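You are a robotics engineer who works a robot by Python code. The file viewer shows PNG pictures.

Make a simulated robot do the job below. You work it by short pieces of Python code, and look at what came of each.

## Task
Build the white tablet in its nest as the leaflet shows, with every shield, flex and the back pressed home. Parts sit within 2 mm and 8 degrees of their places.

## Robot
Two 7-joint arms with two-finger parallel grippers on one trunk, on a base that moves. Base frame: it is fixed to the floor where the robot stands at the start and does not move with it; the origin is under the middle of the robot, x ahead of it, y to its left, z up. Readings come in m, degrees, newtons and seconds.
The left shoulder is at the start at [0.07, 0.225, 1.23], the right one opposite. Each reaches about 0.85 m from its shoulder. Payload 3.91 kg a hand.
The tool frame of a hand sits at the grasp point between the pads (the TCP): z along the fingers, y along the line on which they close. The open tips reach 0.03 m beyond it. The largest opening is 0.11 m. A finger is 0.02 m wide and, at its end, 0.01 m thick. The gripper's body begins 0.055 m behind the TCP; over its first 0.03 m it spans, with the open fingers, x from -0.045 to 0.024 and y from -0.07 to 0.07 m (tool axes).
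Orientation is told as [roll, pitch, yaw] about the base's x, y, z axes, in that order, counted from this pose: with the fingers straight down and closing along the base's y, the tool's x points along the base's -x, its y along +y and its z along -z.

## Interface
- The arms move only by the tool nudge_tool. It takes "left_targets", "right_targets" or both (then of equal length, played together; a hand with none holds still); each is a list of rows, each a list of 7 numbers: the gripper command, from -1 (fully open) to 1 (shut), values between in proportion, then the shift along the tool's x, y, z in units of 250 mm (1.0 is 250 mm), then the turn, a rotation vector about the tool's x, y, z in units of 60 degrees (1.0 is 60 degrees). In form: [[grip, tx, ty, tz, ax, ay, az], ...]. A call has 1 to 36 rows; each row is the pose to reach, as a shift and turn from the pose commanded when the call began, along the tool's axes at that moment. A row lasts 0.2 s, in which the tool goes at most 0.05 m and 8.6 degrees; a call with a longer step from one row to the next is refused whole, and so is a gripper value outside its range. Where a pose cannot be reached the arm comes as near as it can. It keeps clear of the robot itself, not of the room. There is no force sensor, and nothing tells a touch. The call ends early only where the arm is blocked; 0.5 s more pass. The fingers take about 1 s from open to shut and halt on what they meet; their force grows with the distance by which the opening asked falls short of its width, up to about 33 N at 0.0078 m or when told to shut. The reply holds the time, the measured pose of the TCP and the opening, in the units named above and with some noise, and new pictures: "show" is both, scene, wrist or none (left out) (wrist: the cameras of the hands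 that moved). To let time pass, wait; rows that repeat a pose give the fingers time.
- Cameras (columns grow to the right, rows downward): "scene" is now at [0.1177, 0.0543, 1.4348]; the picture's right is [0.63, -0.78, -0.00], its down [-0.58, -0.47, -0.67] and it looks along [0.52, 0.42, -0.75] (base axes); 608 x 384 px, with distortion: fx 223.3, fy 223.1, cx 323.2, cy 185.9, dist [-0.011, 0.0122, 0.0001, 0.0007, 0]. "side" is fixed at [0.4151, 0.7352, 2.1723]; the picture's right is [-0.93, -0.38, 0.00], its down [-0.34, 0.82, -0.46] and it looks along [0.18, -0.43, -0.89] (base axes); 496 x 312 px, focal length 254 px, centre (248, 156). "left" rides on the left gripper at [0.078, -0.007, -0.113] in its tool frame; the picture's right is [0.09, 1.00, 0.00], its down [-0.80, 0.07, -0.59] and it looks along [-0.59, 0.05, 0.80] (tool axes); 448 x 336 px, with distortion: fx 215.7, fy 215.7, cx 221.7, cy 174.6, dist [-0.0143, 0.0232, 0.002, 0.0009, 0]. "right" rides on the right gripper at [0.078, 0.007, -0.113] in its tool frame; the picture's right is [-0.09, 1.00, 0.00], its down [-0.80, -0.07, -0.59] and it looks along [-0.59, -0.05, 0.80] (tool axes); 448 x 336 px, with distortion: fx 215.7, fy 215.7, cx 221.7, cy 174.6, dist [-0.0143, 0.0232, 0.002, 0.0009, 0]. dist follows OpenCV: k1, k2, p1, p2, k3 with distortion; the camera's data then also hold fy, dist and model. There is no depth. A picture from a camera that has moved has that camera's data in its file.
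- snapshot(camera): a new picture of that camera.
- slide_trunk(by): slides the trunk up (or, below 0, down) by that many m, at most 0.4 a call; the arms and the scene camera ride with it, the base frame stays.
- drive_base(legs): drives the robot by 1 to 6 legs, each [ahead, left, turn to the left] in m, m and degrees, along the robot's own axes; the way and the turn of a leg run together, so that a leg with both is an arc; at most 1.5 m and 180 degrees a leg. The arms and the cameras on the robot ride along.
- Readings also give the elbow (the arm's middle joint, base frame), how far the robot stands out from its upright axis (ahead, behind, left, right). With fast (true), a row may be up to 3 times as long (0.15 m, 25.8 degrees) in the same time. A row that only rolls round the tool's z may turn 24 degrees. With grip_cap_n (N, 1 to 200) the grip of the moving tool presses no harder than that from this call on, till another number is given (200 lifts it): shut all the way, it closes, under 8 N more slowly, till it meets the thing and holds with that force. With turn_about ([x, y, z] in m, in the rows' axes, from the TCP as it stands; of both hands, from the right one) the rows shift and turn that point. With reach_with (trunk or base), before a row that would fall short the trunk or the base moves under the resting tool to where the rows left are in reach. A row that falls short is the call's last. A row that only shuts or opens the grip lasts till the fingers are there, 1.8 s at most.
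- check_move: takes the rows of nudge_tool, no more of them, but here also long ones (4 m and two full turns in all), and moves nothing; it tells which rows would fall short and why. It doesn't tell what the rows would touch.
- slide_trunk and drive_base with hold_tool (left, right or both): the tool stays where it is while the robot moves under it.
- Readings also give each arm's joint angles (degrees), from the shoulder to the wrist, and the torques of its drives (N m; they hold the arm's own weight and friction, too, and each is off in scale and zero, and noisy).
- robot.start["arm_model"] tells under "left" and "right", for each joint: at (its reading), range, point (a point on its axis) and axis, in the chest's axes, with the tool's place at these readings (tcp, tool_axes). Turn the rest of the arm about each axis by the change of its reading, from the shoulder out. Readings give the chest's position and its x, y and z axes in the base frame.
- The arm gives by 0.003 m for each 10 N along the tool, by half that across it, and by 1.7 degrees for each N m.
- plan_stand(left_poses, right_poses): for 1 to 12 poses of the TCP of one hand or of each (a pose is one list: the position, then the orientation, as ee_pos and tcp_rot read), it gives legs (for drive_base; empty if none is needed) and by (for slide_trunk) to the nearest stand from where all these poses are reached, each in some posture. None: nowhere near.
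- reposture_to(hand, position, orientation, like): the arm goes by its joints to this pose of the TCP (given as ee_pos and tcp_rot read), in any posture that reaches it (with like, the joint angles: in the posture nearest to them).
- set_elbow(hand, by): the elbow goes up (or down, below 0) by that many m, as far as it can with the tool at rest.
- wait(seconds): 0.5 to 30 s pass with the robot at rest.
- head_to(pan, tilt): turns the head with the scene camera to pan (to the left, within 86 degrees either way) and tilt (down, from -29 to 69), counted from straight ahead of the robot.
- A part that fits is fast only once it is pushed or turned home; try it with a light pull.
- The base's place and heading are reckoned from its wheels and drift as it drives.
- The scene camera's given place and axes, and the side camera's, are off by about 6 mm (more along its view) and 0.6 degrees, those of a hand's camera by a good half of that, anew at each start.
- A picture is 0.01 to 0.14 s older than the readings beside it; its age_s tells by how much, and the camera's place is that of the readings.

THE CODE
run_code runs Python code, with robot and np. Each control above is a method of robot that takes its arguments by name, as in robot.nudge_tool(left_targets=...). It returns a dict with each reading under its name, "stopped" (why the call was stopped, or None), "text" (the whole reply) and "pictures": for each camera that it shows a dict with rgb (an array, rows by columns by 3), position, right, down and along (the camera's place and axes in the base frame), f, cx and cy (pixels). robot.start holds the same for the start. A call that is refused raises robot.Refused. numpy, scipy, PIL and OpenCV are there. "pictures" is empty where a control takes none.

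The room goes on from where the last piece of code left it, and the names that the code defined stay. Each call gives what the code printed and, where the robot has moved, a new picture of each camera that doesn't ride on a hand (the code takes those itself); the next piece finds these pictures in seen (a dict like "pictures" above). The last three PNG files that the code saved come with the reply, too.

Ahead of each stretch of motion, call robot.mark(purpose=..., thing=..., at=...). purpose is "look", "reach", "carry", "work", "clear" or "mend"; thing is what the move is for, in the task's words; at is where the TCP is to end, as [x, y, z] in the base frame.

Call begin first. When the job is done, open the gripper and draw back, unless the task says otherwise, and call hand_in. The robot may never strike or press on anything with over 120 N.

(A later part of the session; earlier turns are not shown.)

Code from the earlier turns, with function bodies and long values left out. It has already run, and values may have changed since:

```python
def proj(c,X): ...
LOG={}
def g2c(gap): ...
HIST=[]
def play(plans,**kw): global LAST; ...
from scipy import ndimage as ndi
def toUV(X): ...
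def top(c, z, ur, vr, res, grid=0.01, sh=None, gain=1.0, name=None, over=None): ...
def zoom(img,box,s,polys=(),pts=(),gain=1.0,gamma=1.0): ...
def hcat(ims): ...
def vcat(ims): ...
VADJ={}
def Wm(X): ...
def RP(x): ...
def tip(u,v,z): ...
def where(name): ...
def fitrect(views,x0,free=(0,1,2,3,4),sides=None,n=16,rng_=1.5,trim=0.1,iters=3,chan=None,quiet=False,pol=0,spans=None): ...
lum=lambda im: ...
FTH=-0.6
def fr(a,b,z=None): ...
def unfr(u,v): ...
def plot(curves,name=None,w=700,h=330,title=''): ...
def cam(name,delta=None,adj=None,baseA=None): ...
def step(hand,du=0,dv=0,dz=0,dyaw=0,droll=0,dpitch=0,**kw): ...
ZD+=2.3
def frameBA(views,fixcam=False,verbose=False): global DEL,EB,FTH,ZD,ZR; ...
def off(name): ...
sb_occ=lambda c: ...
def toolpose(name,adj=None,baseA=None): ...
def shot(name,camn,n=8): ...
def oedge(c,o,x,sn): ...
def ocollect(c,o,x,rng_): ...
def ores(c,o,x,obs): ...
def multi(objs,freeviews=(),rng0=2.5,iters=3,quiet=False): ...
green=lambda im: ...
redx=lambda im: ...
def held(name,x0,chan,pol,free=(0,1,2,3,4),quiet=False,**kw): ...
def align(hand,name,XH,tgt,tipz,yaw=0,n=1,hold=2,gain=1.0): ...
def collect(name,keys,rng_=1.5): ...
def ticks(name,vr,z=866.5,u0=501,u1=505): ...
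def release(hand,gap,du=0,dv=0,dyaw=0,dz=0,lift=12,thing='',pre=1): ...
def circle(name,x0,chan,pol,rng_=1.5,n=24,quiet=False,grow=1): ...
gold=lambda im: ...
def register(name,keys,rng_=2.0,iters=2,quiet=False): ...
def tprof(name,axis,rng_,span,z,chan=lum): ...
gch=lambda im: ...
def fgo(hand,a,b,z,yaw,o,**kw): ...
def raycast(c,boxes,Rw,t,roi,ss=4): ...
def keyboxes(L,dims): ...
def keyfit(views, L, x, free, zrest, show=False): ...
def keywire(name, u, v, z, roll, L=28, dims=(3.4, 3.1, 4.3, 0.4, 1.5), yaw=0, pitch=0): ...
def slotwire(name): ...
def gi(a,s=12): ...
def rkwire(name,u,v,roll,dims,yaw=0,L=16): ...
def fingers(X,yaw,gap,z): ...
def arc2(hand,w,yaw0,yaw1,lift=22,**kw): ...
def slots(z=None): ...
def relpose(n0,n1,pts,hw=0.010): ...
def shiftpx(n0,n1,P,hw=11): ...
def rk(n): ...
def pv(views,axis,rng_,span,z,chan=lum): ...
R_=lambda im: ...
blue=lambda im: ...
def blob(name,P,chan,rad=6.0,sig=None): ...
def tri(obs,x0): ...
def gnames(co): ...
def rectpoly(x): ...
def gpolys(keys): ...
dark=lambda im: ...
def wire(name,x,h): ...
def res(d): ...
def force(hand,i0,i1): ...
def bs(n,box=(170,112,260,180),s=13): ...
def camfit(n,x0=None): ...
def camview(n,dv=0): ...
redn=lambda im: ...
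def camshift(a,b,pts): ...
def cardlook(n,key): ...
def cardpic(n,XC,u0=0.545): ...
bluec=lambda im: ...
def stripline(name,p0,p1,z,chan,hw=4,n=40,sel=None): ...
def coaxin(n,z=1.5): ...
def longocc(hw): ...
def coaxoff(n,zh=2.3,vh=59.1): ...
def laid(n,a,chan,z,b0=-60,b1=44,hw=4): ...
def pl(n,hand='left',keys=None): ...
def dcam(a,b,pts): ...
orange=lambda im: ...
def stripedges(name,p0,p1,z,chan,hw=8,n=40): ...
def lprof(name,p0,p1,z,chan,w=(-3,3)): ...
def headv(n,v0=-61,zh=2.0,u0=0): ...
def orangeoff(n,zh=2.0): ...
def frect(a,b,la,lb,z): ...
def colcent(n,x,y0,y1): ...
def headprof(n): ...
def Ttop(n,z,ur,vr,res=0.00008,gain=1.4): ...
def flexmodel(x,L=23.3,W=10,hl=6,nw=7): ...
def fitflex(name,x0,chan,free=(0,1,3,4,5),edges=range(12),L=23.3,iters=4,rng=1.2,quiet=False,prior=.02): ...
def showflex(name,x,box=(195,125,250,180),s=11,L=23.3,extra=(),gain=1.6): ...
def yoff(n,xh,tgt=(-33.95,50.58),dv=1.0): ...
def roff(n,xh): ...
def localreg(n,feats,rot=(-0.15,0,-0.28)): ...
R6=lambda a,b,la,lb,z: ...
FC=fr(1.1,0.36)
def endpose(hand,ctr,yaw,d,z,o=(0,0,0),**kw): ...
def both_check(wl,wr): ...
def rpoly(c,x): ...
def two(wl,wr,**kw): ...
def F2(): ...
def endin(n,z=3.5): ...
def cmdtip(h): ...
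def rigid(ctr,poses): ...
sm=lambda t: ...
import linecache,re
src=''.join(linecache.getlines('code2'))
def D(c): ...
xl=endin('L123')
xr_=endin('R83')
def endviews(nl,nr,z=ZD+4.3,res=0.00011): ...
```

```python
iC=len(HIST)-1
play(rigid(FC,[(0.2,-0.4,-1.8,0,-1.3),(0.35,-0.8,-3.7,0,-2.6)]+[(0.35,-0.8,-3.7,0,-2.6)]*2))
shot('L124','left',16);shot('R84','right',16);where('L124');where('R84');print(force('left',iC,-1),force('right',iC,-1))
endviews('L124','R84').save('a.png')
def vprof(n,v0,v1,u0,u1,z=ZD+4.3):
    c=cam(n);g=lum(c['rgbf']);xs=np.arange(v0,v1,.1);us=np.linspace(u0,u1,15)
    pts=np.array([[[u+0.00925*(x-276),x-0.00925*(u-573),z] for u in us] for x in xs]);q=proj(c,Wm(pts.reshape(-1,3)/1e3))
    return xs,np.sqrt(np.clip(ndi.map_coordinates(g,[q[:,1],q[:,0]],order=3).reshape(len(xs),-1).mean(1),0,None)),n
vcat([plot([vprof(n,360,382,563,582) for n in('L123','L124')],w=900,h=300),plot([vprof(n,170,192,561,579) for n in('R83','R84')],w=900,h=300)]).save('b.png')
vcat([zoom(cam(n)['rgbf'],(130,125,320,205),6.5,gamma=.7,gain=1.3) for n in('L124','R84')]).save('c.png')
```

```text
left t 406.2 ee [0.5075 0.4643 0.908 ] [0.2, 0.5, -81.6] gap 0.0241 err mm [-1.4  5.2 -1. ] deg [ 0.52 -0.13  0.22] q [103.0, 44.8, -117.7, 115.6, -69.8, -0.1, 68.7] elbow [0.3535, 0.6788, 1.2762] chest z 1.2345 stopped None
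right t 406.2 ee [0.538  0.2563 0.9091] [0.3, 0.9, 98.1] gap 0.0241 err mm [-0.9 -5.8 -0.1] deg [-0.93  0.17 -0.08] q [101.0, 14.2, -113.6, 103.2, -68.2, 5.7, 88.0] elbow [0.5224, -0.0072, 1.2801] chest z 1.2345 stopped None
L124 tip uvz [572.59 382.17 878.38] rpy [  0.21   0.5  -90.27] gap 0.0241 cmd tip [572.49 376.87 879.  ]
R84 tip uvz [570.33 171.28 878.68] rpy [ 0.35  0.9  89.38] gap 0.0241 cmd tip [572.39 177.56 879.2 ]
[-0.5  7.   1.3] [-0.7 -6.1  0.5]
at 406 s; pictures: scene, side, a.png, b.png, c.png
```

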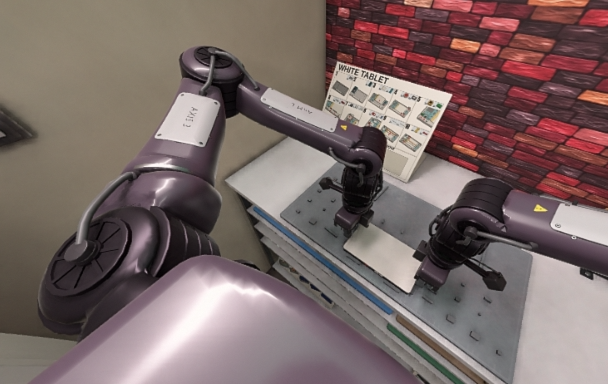

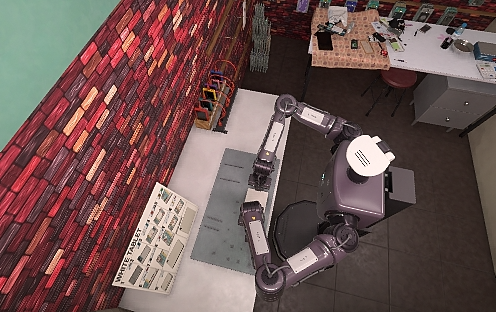

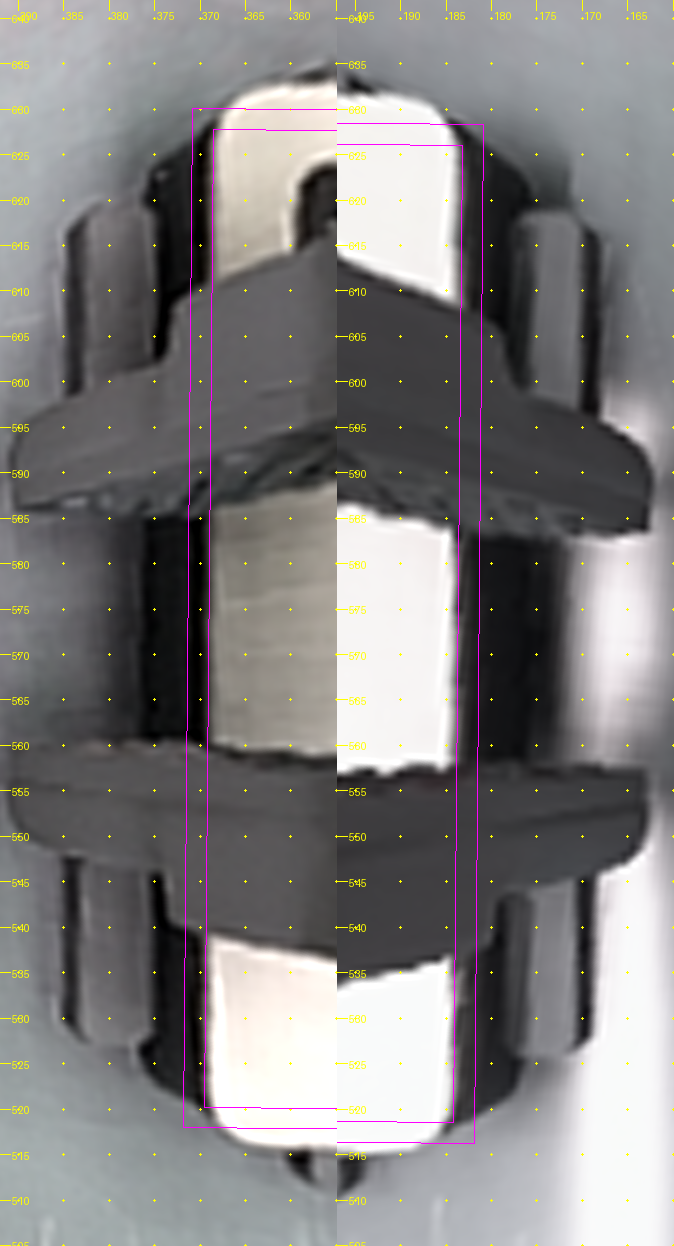

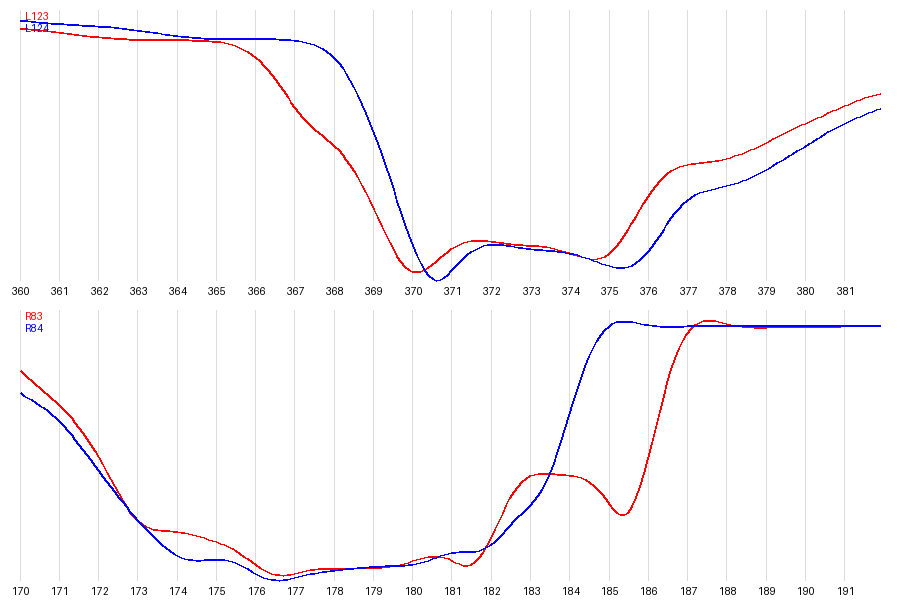

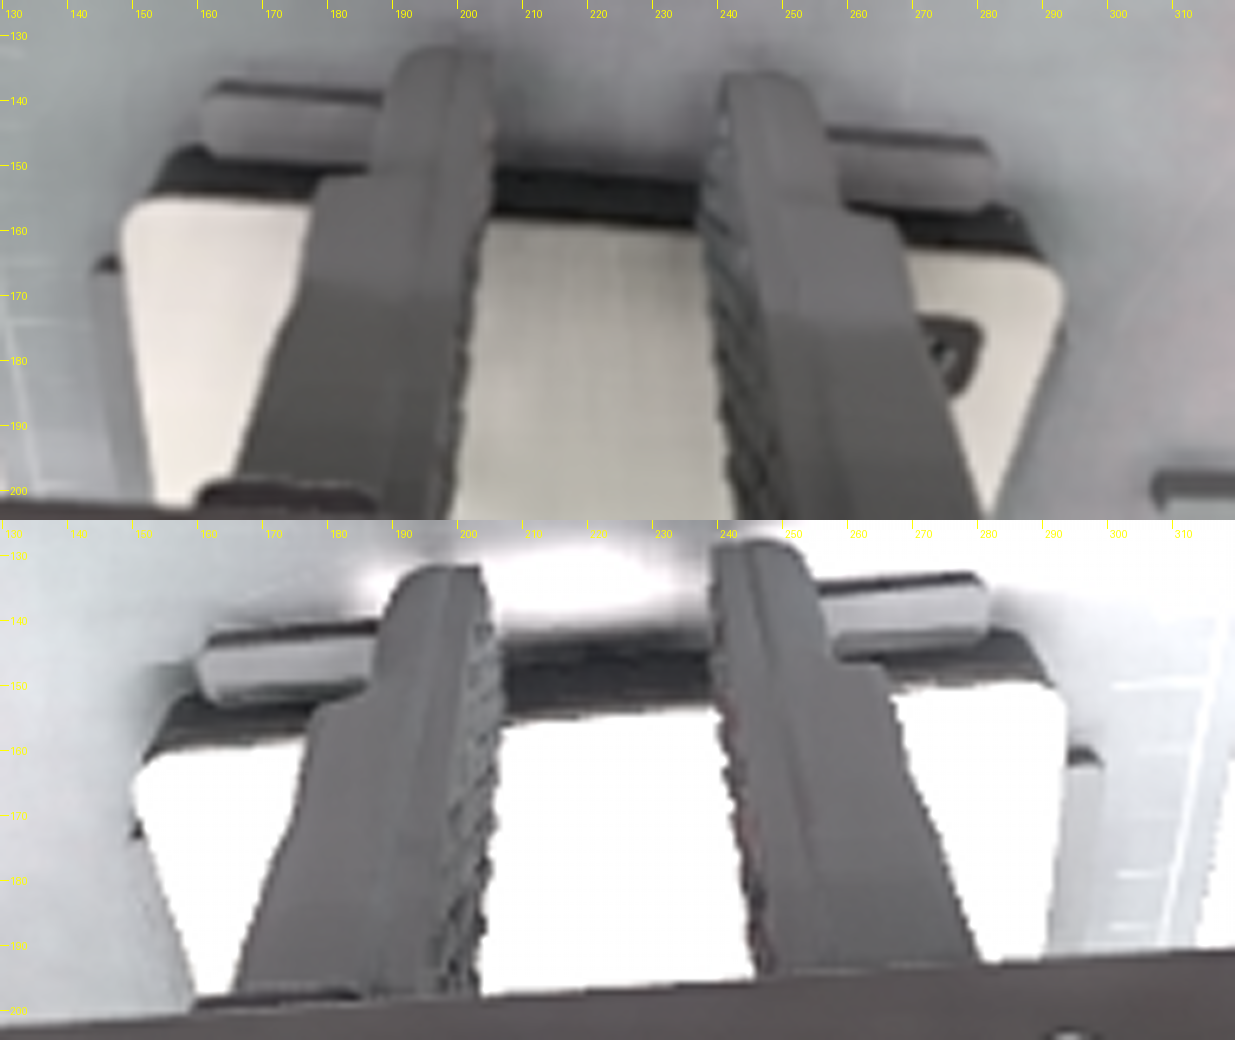

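```python
iC=len(HIST)-1
play(rigid(FC,[(-0.5,-0.3,-0.3,0,-0.5),(-0.5,-0.3,-1.5,0,-1.0),(-0.5,-0.3,-2.7,0,-1.2),(-0.5,-0.3,-3.8,0,-1.2)]+[(-0.5,-0.3,-3.8,0,-1.2)]*2))
shot('L125','left',16);shot('R85','right',16);where('L125');where('R85');print(force('left',iC,-1),force('right',iC,-1))
endviews('L125','R85').save('a.png')
endin('L125');endin('R85')
vcat([zoom(cam(n)['rgbf'],(130,125,320,205),6.5,gamma=.7,gain=1.3) for n in('L125','R85')]).save('c.png')
```

```text
left t 407.5 ee [0.5079 0.4641 0.9051] [0.1, 0.3, -81.5] gap 0.0241 err mm [-0.4  4.2 -0.1] deg [ 0.31 -0.06  0.32] q [102.5, 45.0, -117.9, 115.6, -69.3, -0.5, 68.6] elbow [0.3521, 0.679, 1.2743] chest z 1.2341 stopped None
right t 407.5 ee [0.5382 0.2554 0.908 ] [0.0, 0.6, 98.2] gap 0.024 err mm [-0.5 -5.1  2.6] deg [-0.59 -0.09  0.02] q [100.8, 14.6, -113.7, 103.4, -67.8, 5.3, 87.8] elbow [0.5247, -0.0077, 1.2784] chest z 1.2341 stopped None
L125 tip uvz [572.03 381.53 875.33] rpy [  0.16   0.24 -90.18] gap 0.0241 cmd tip [571.99 377.77 875.2 ]
R85 tip uvz [569.69 170.57 877.84] rpy [ 0.13  0.64 89.49] gap 0.024 cmd tip [571.89 176.06 875.4 ]
[-0.4  0.  -0.4] [ 0.4 -1.6 -4.4]
[1.39, -105.55, 0.25, 112.1, 190.3, 3.5] T:L125.f:3 -0.98/0.20 T:L125.n:6 -0.05/0.12 T:L125.l:12 0.01/0.08
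   edge at -10.4
[1.46, 105.18, 0.74, 112.1, 190.3, 3.5] T:R85.f:3 -0.12/0.06 T:R85.n:4 -0.07/0.03 T:R85.r:13 0.01/0.13
   edge at 10.03
at 408 s; pictures: scene, side, a.png, c.png
```

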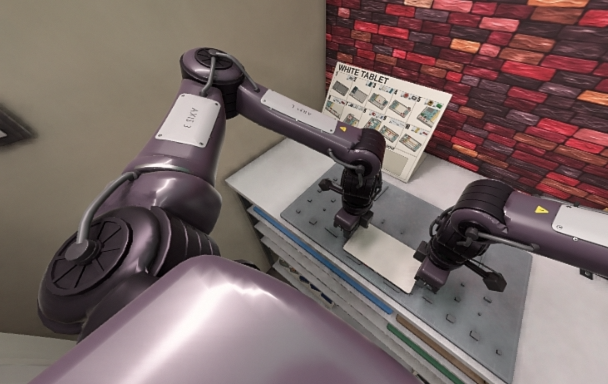

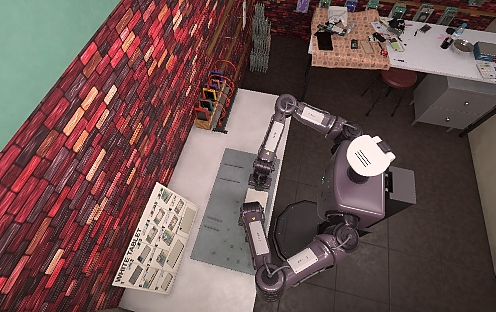

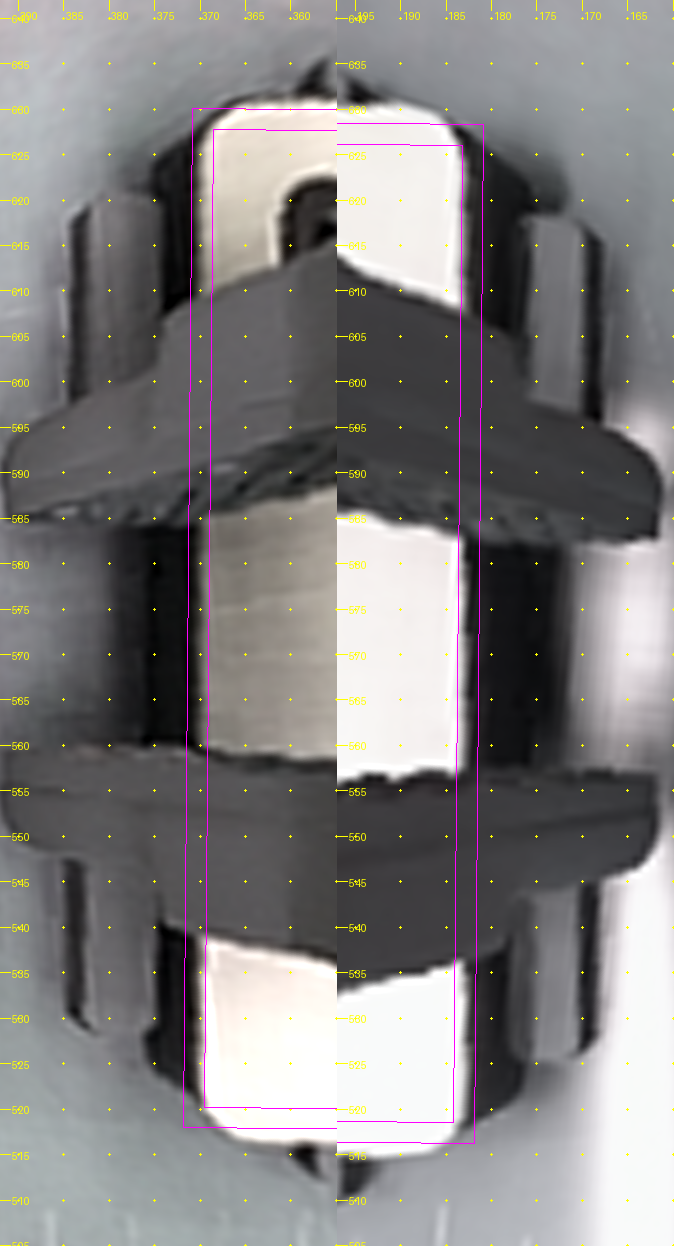

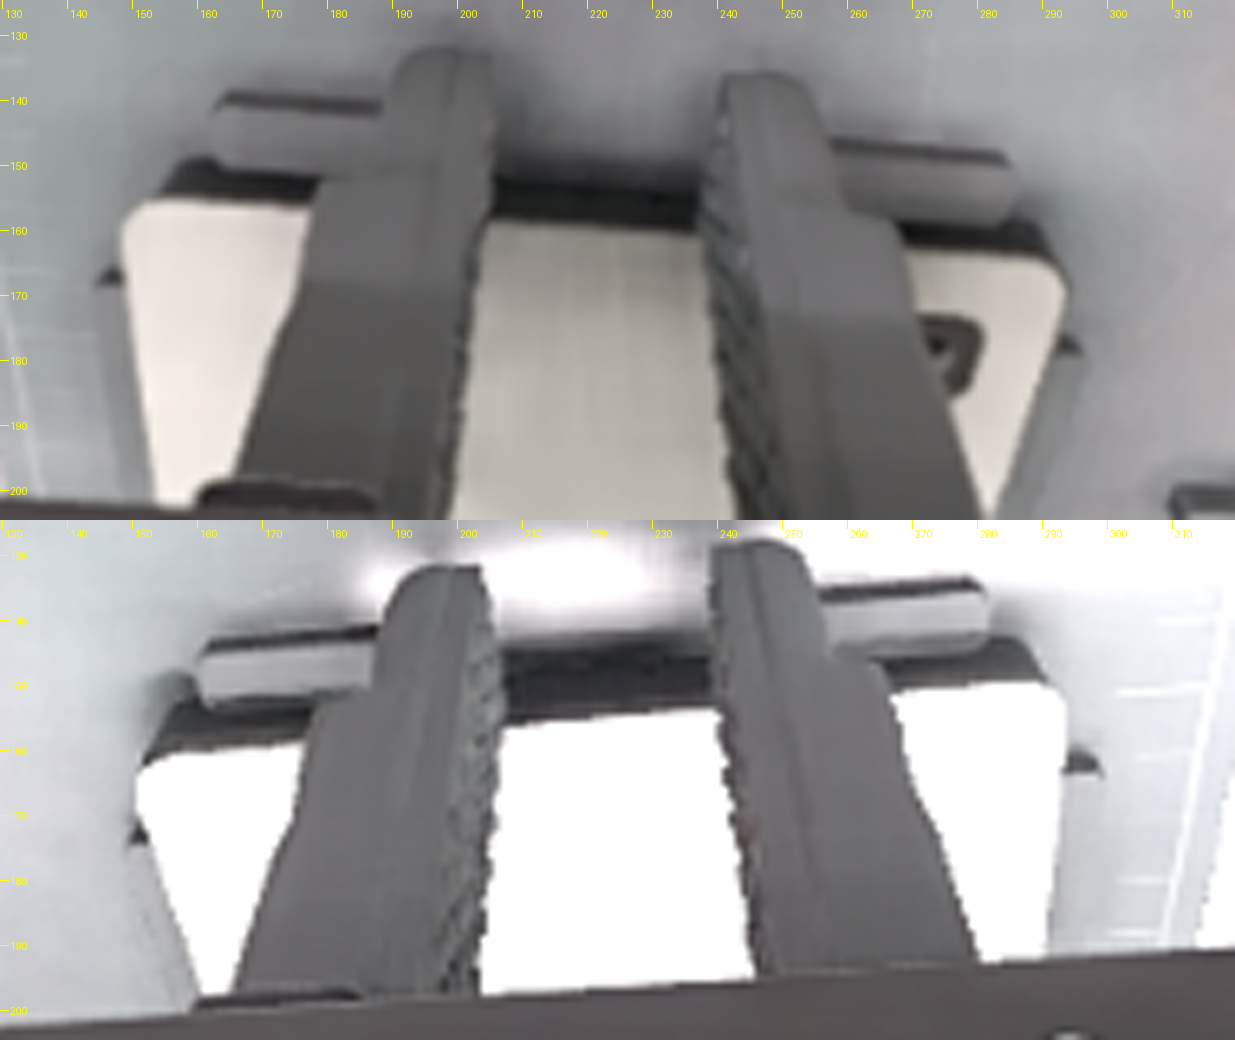

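```python
robot.mark(purpose='clear',thing='back (let go at both ends)',at=[float(x) for x in tip(572,386,877)])
wl=[step('left',0,0,0),step('left',0,1.0,0),step('left',0,2.5,0),step('left',0,4.5,0),step('left',0,7,0),step('left',0,9,0,hold=1)]
wr=[step('right',0,-1.2,0.8),step('right',0,-2.4,0.8),step('right',0,-4,0.8),step('right',0,-6,0.8),step('right',0,-8.5,0.8),step('right',0,-10.5,0.8,hold=1)]
two(wl,wr)
shot('L126','left',20);shot('R86','right',20);where('L126');where('R86')
endviews('L126','R86').save('a.png')
vcat([plot([vprof(n,360,388,563,582) for n in('L125','L126')]+[vprof('L126',360,388,531,537),vprof('L126',360,388,612,616)],w=900,h=300),plot([vprof(n,164,192,561,579) for n in('R85','R86')]+[vprof('R86',164,192,528,533),vprof('R86',164,192,611,615)],w=900,h=300)]).save('b.png')
vcat([zoom(cam(n)['rgbf'],(130,125,320,205),6.5,gamma=.7,gain=1.3) for n in('L126','R86')]).save('c.png')
```

```text
left t 409.8 ee [0.5072 0.4687 0.9067] [0.1, 0.0, -81.9] gap 0.0239 err mm [ 0.3 -0.1  1.5] deg [ 0.01 -0.1  -0.08] q [102.6, 46.2, -118.0, 115.7, -69.2, -0.5, 67.2] elbow [0.3462, 0.6876, 1.2726] chest z 1.2324 stopped None
right t 409.8 ee [0.5391 0.2475 0.9061] [0.1, 0.4, 98.1] gap 0.024 err mm [-1.2 -2.7 -0.1] deg [-0.41  0.04 -0.08] q [100.8, 16.3, -114.0, 104.5, -67.5, 4.8, 87.2] elbow [0.5263, -0.0196, 1.2828] chest z 1.2324 stopped None
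L126 tip uvz [572.17 386.42 875.46] rpy [  0.1   -0.01 -90.49] gap 0.0239 cmd tip [571.99 386.77 875.2 ]
R86 tip uvz [570.58 162.24 875.83] rpy [ 0.22  0.39 89.34] gap 0.024 cmd tip [571.89 165.56 876.2 ]
at 410 s; pictures: scene, side, a.png, b.png, c.png
```

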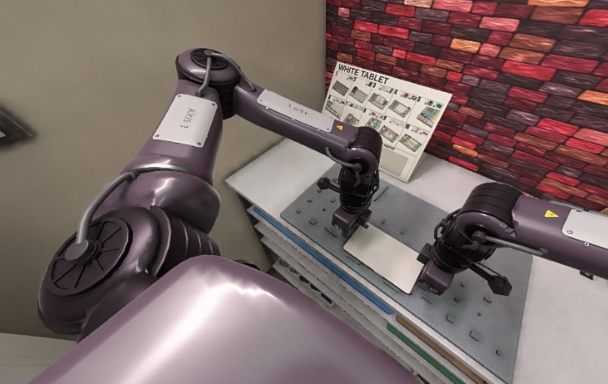

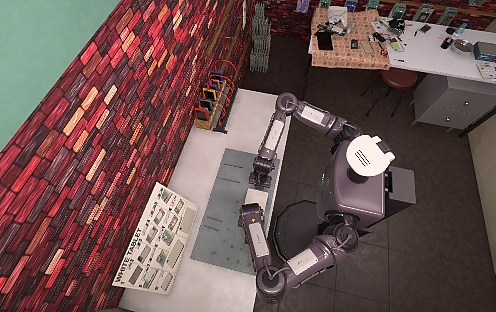

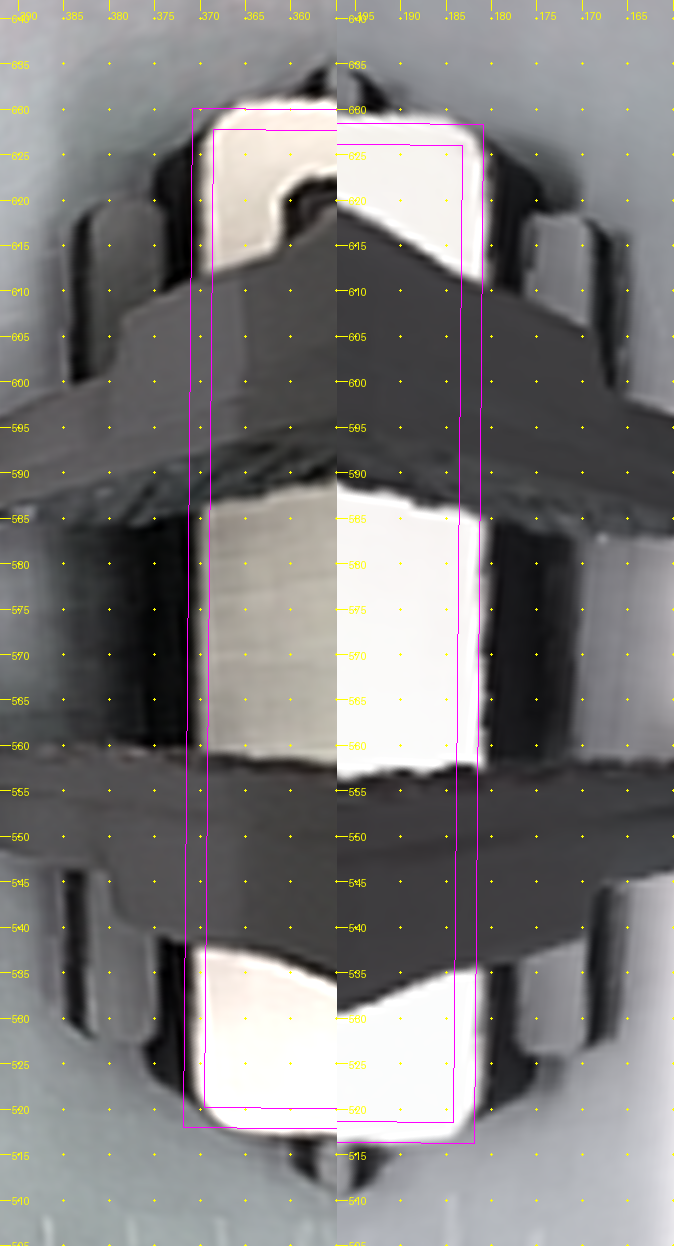

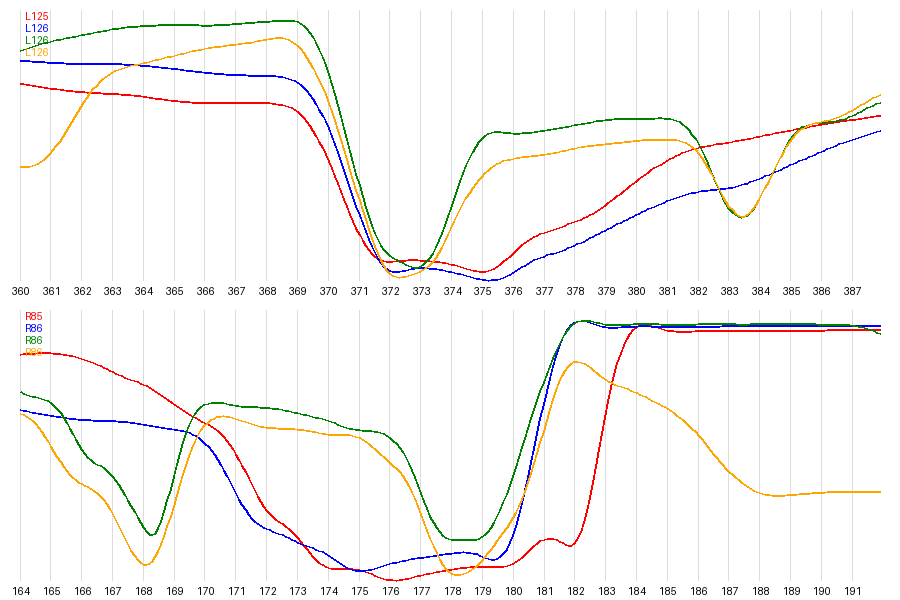

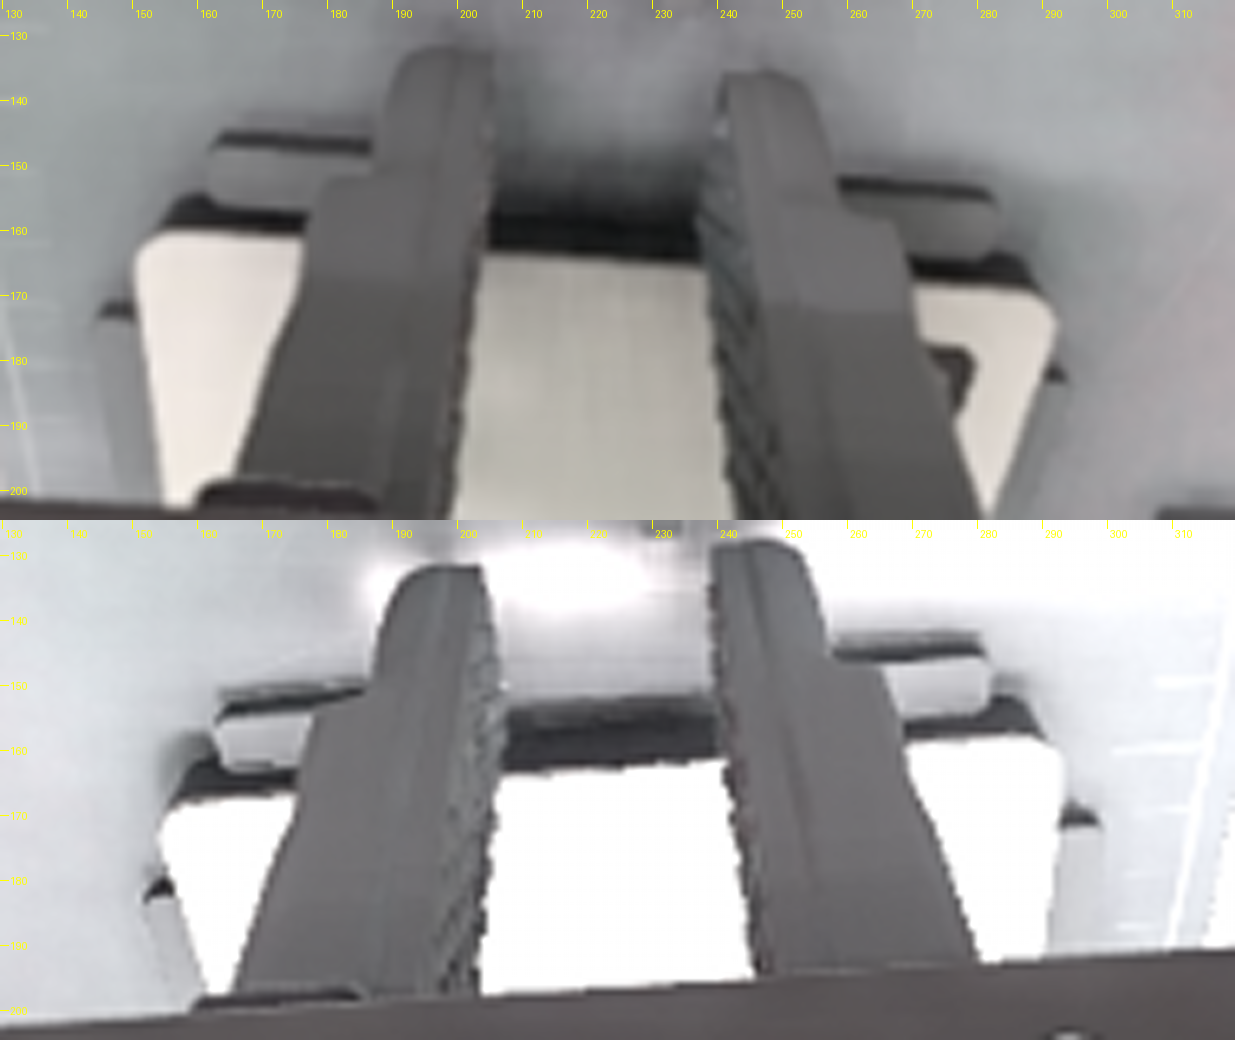

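```python
print([n for n in LOG if 'leaf' in n.lower()])
ims=[zoom(LOG[n]['rgbf'],(0,0,448,336),1.55) for n in LOG if 'leaf' in n.lower()]
while len(ims)%2: ims.append(ims[-1])
vcat([hcat(ims[i:i+2]) for i in range(0,len(ims),2)]).save('a.png')
```

```text
['leaf1', 'leaf2', 'leaf3', 'leaf4', 'leaf5']
at 410 s; pictures: a.png
```

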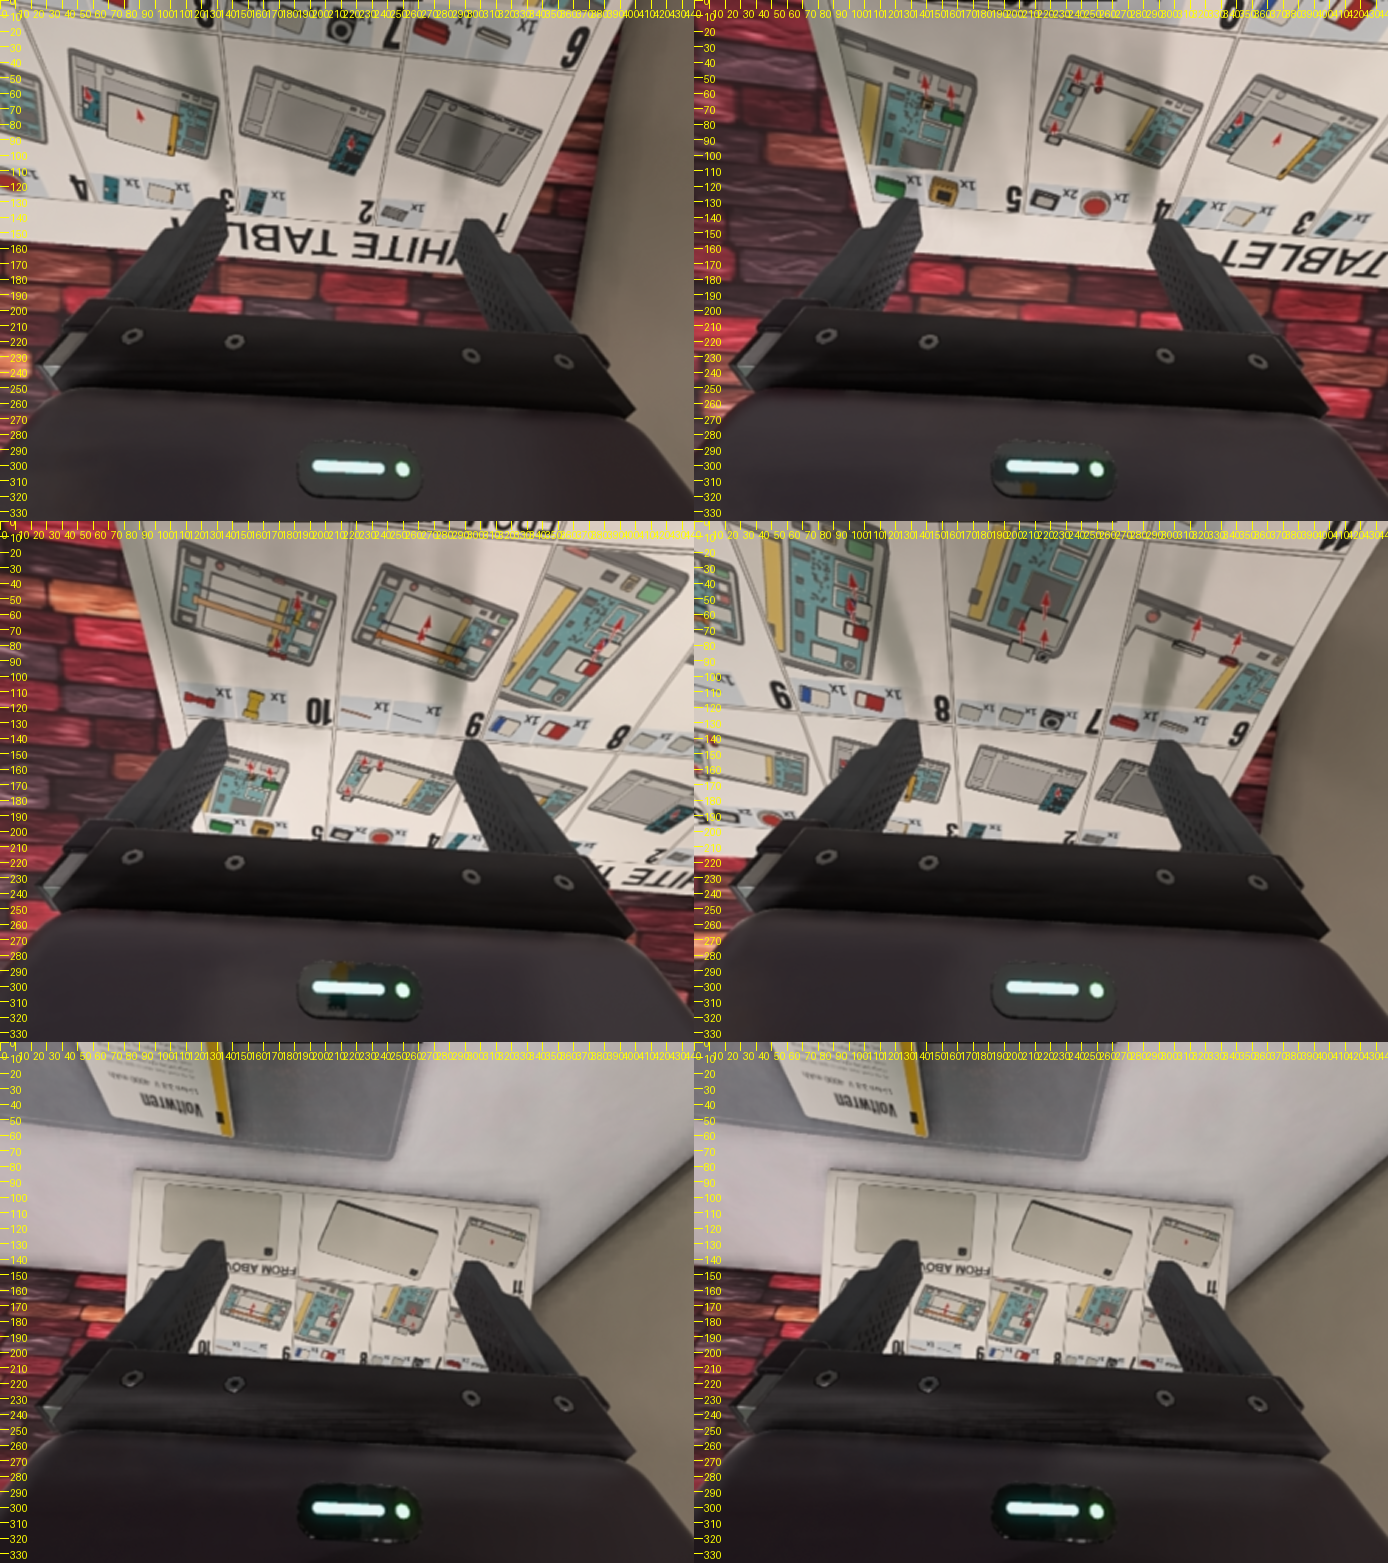

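```python
OLf=(0.0,0.0,0.0);ORf=(1.5,3.3,0.4)
wl=[step('left',0,0,10,n=2),endpose('left',FC,FTH,82,885,OLf,g=g2c(0.040),n=2,hold=2)]
wr=[step('right',0,0,10,n=2),endpose('right',FC,FTH,82,885,ORf,g=g2c(0.070),n=2,hold=2)]
both_check(wl+[step('left',0,-28,-9)],wr+[step('right',0,32,-9)])
robot.mark(purpose='work',thing='back, press home at both ends',at=[float(x) for x in tip(*fr(1.1,82.4),879)])
two(wl,wr)
shot('L127','left',20);shot('R87','right',20);where('L127');where('R87')
vcat([zoom(cam(n)['rgbf'],(110,95,340,205),5.3,gamma=.8,polys=[rpoly(cam(n),R6(1.1,0.36,112.1,190.3,6.2))]) for n in('L127','R87')]).save('c.png')
```

```text
7 every row is in reach
left t 411.4 ee [0.5141 0.4404 0.9161] [0.1, -0.1, -81.9] gap 0.0401 err mm [ 1.  -0.6  1.1] deg [-0.08 -0.11 -0.07] q [102.9, 41.2, -116.4, 115.1, -69.6, 1.1, 71.7] elbow [0.3666, 0.669, 1.2817] chest z 1.2362 stopped None
right t 411.4 ee [0.5369 0.2792 0.9149] [-0.1, 0.2, 98.1] gap 0.0696 err mm [-0.4 -3.  -0.5] deg [-0.18 -0.13 -0.07] q [100.4, 11.1, -111.9, 100.6, -68.9, 6.1, 89.0] elbow [0.5252, 0.0102, 1.2812] chest z 1.2362 stopped None
L127 tip uvz [574.19 357.48 885.33] rpy [  0.14  -0.14 -90.61] gap 0.0401 cmd tip [573.87 358.35 885.  ]
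R87 tip uvz [572.93 194.6  884.77] rpy [-0.02  0.24 89.35] gap 0.0696 cmd tip [573.84 197.65 885.4 ]
at 411 s; pictures: scene, side, c.png
```

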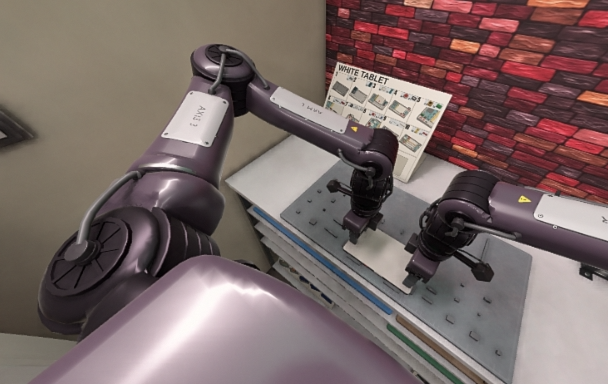

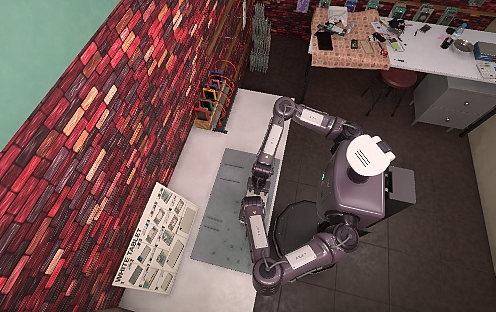

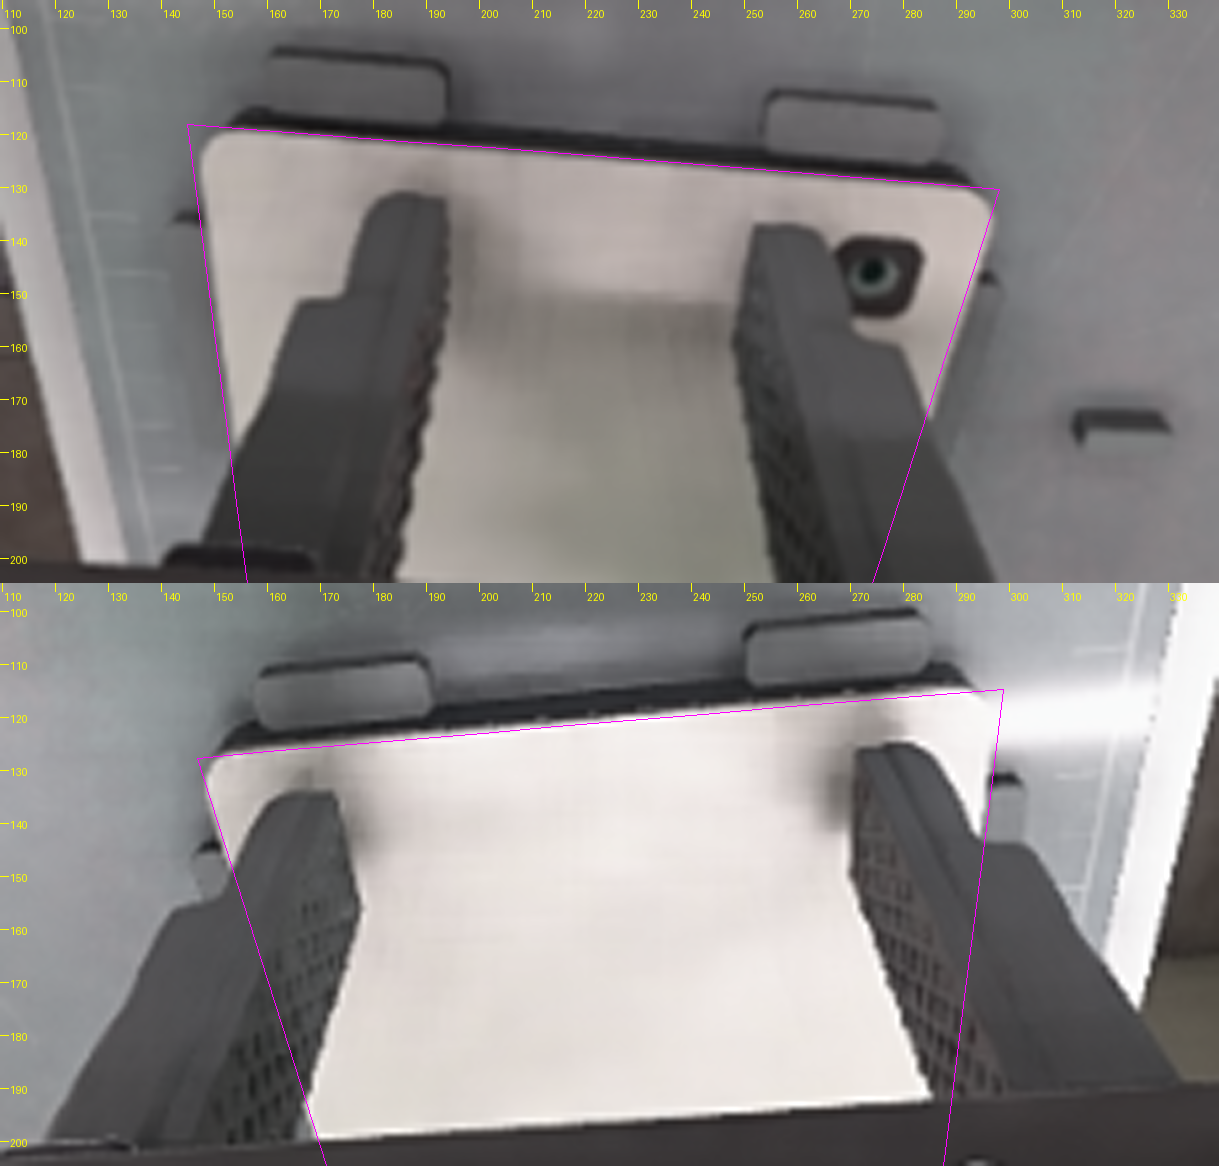

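```python
iC=len(HIST)-1
two([step('left',-2.5,0,-5.5,n=2),step('left',-2.5,0,-18.5,n=6,hold=3)],[step('right',0,0,-5.5,n=2),step('right',0,0,-18.5,n=6,hold=3)])
shot('L128','left',16);shot('R88','right',16);where('L128');where('R88');print(force('left',iC,-1),force('right',iC,-1))
vcat([zoom(cam(n)['rgbf'],(110,95,340,205),5.3,gamma=.8,polys=[rpoly(cam(n),R6(1.1,0.36,112.1,190.3,6.2))]) for n in('L128','R88')]).save('c.png')
```

```text
left t 413.7 ee [0.5107 0.4397 0.908 ] [0.1, 0.0, -81.9] gap 0.0401 err mm [ 0.1 -0.9 11.5] deg [ 0.01 -0.1  -0.07] q [102.0, 41.0, -116.5, 114.1, -69.3, 0.8, 71.0] elbow [0.3695, 0.6676, 1.2724] chest z 1.2312 stopped None
right t 413.7 ee [0.5372 0.2792 0.9075] [-0.2, 0.1, 98.2] gap 0.0694 err mm [-0.1 -3.  10.6] deg [-0.07 -0.21  0.03] q [100.7, 10.6, -113.3, 99.5, -67.3, 6.8, 88.4] elbow [0.526, 0.0115, 1.2798] chest z 1.2312 stopped None
L128 tip uvz [571.7  357.77 878.28] rpy [  0.1   -0.08 -90.59] gap 0.0401 cmd tip [571.37 358.35 866.5 ]
R88 tip uvz [572.85 194.13 878.17] rpy [-0.1   0.11 89.42] gap 0.0694 cmd tip [573.84 197.65 866.9 ]
[  1.3  -3.2 -28.3] [  0.2   4.2 -24.5]
at 414 s; pictures: scene, side, c.png
```

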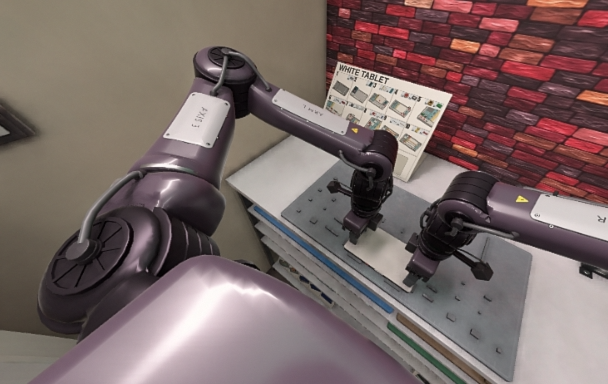

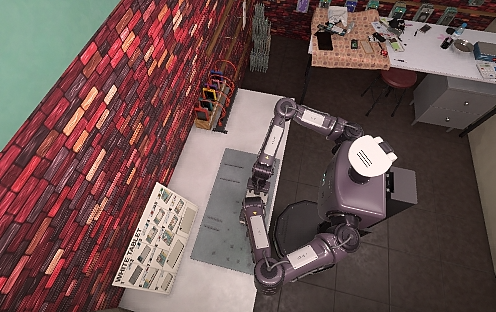

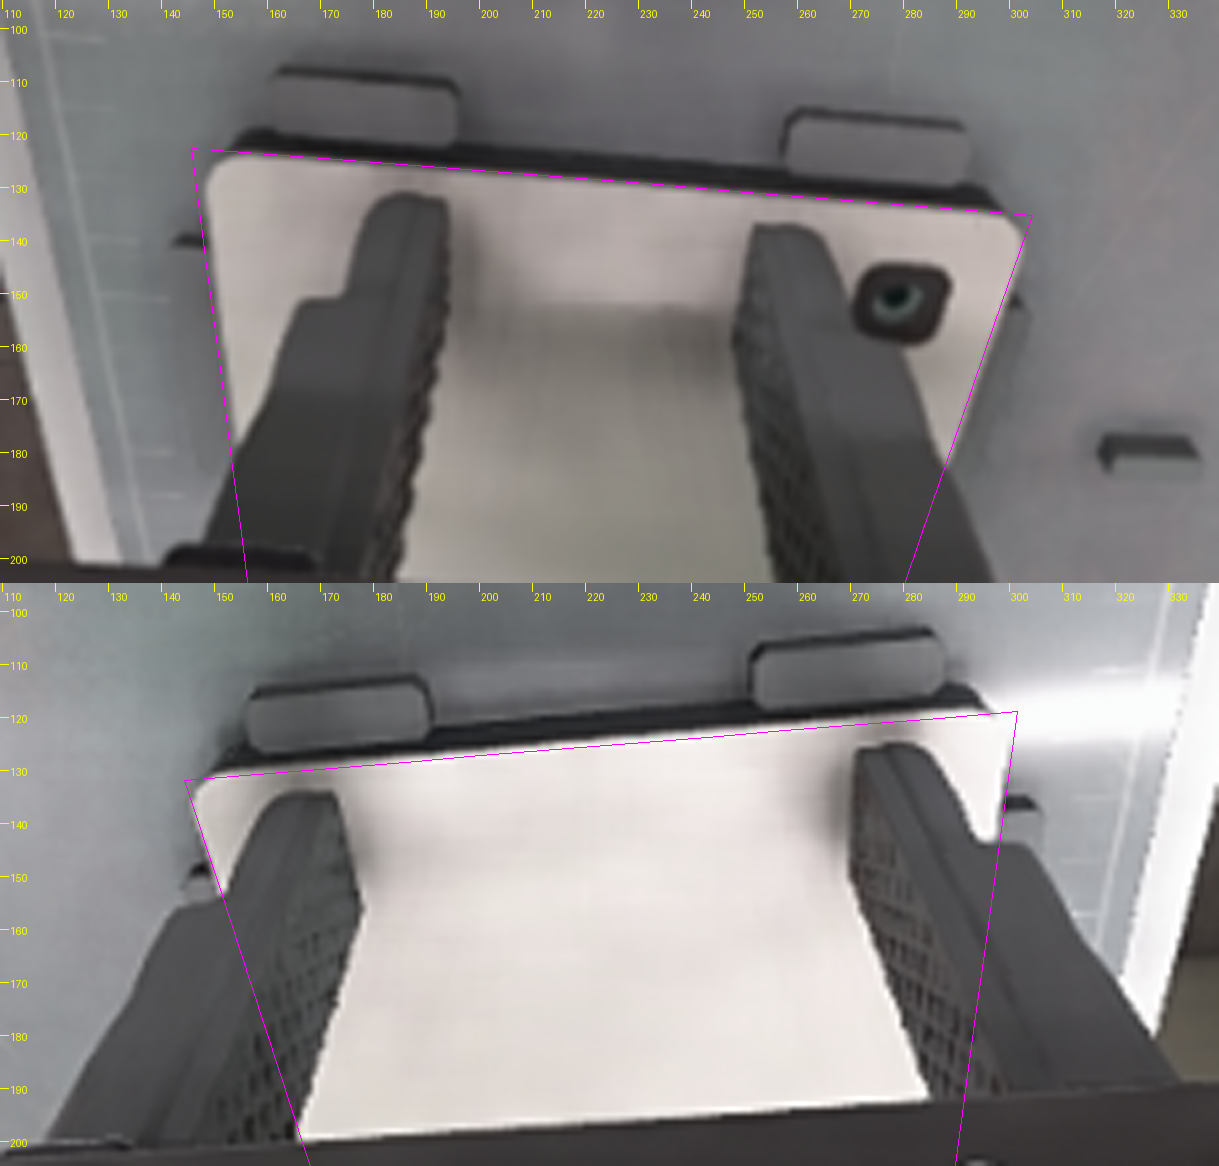

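```python
def feat(n,us,z):
    c=cam(n);g=lum(c['rgbf']);L=n[0]=='L';xs=np.arange(362,390,.05) if L else np.arange(162,190,.05)
    pts=np.array([[[u+0.00925*(x-276),x-0.00925*(u-573),z] for u in us] for x in xs]);q=proj(c,Wm(pts.reshape(-1,3)/1e3))
    v=ndi.map_coordinates(g,[q[:,1],q[:,0]],order=3).reshape(len(xs),-1).mean(1);return xs,v
def endmeas(n,zb=878.6):
    L=n[0]=='L';out=[]
    for us in(np.linspace(533,547,9),np.linspace(601,613,9)):
        xs,v=feat(n,us,868.8);m=(abs(xs-379.6)<2.5) if L else (abs(xs-173)<2.5)
        i=np.where(m)[0][v[m].argmin()];w=np.clip(v[i-30:i+31].max()*.5+v[i]*.5-v[i-30:i+31],0,None);blk=(w*xs[i-30:i+31]).sum()/w.sum()
        xs,v=feat(n,us,zb);dv=np.gradient(v)*(-1 if L else 1);m=(abs(xs-371.4)<2.5) if L else (abs(xs-181.2)<2.5)
        i=np.where(m)[0][dv[m].argmax()];w=np.clip(dv[i-25:i+26]-.4*dv[i],0,None);ed=(w*xs[i-25:i+26]).sum()/w.sum()
        out.append((blk,ed,abs(blk-ed)))
    return np.array(out)
for nl,nr in(('L126','R86'),('L127','R87'),('L128','R88')):
    a=endmeas(nl);b=endmeas(nr);print(nl,a.round(2).tolist(),nr,b.round(2).tolist(),'sum %.2f diff %.2f'%(a[:,2].mean()+b[:,2].mean(),b[:,2].mean()-a[:,2].mean()))
vcat([plot([vprof(n,360,388,533,547) for n in('L127','L128')]+[vprof(n,360,388,601,613) for n in('L127','L128')],w=900,h=300),plot([vprof(n,164,192,533,547) for n in('R87','R88')]+[vprof(n,164,192,601,613) for n in('R87','R88')],w=900,h=300)]).save('b.png')
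hcat([endviews('L127','R87'),endviews('L128','R88')]).save('a.png')
```

```text
L126 [[378.69, 371.34, 7.36], [378.65, 371.43, 7.22]] R86 [[172.62, 179.63, 7.01], [172.24, 179.88, 7.64]] sum 14.61 diff 0.04
L127 [[379.06, 371.2, 7.86], [379.05, 371.2, 7.86]] R87 [[172.9, 180.54, 7.65], [172.98, 180.57, 7.58]] sum 15.47 diff -0.25
L128 [[379.32, 371.25, 8.07], [379.33, 371.24, 8.08]] R88 [[173.14, 180.31, 7.18], [173.33, 180.44, 7.11]] sum 15.22 diff -0.93
at 414 s; pictures: b.png, a.png
```

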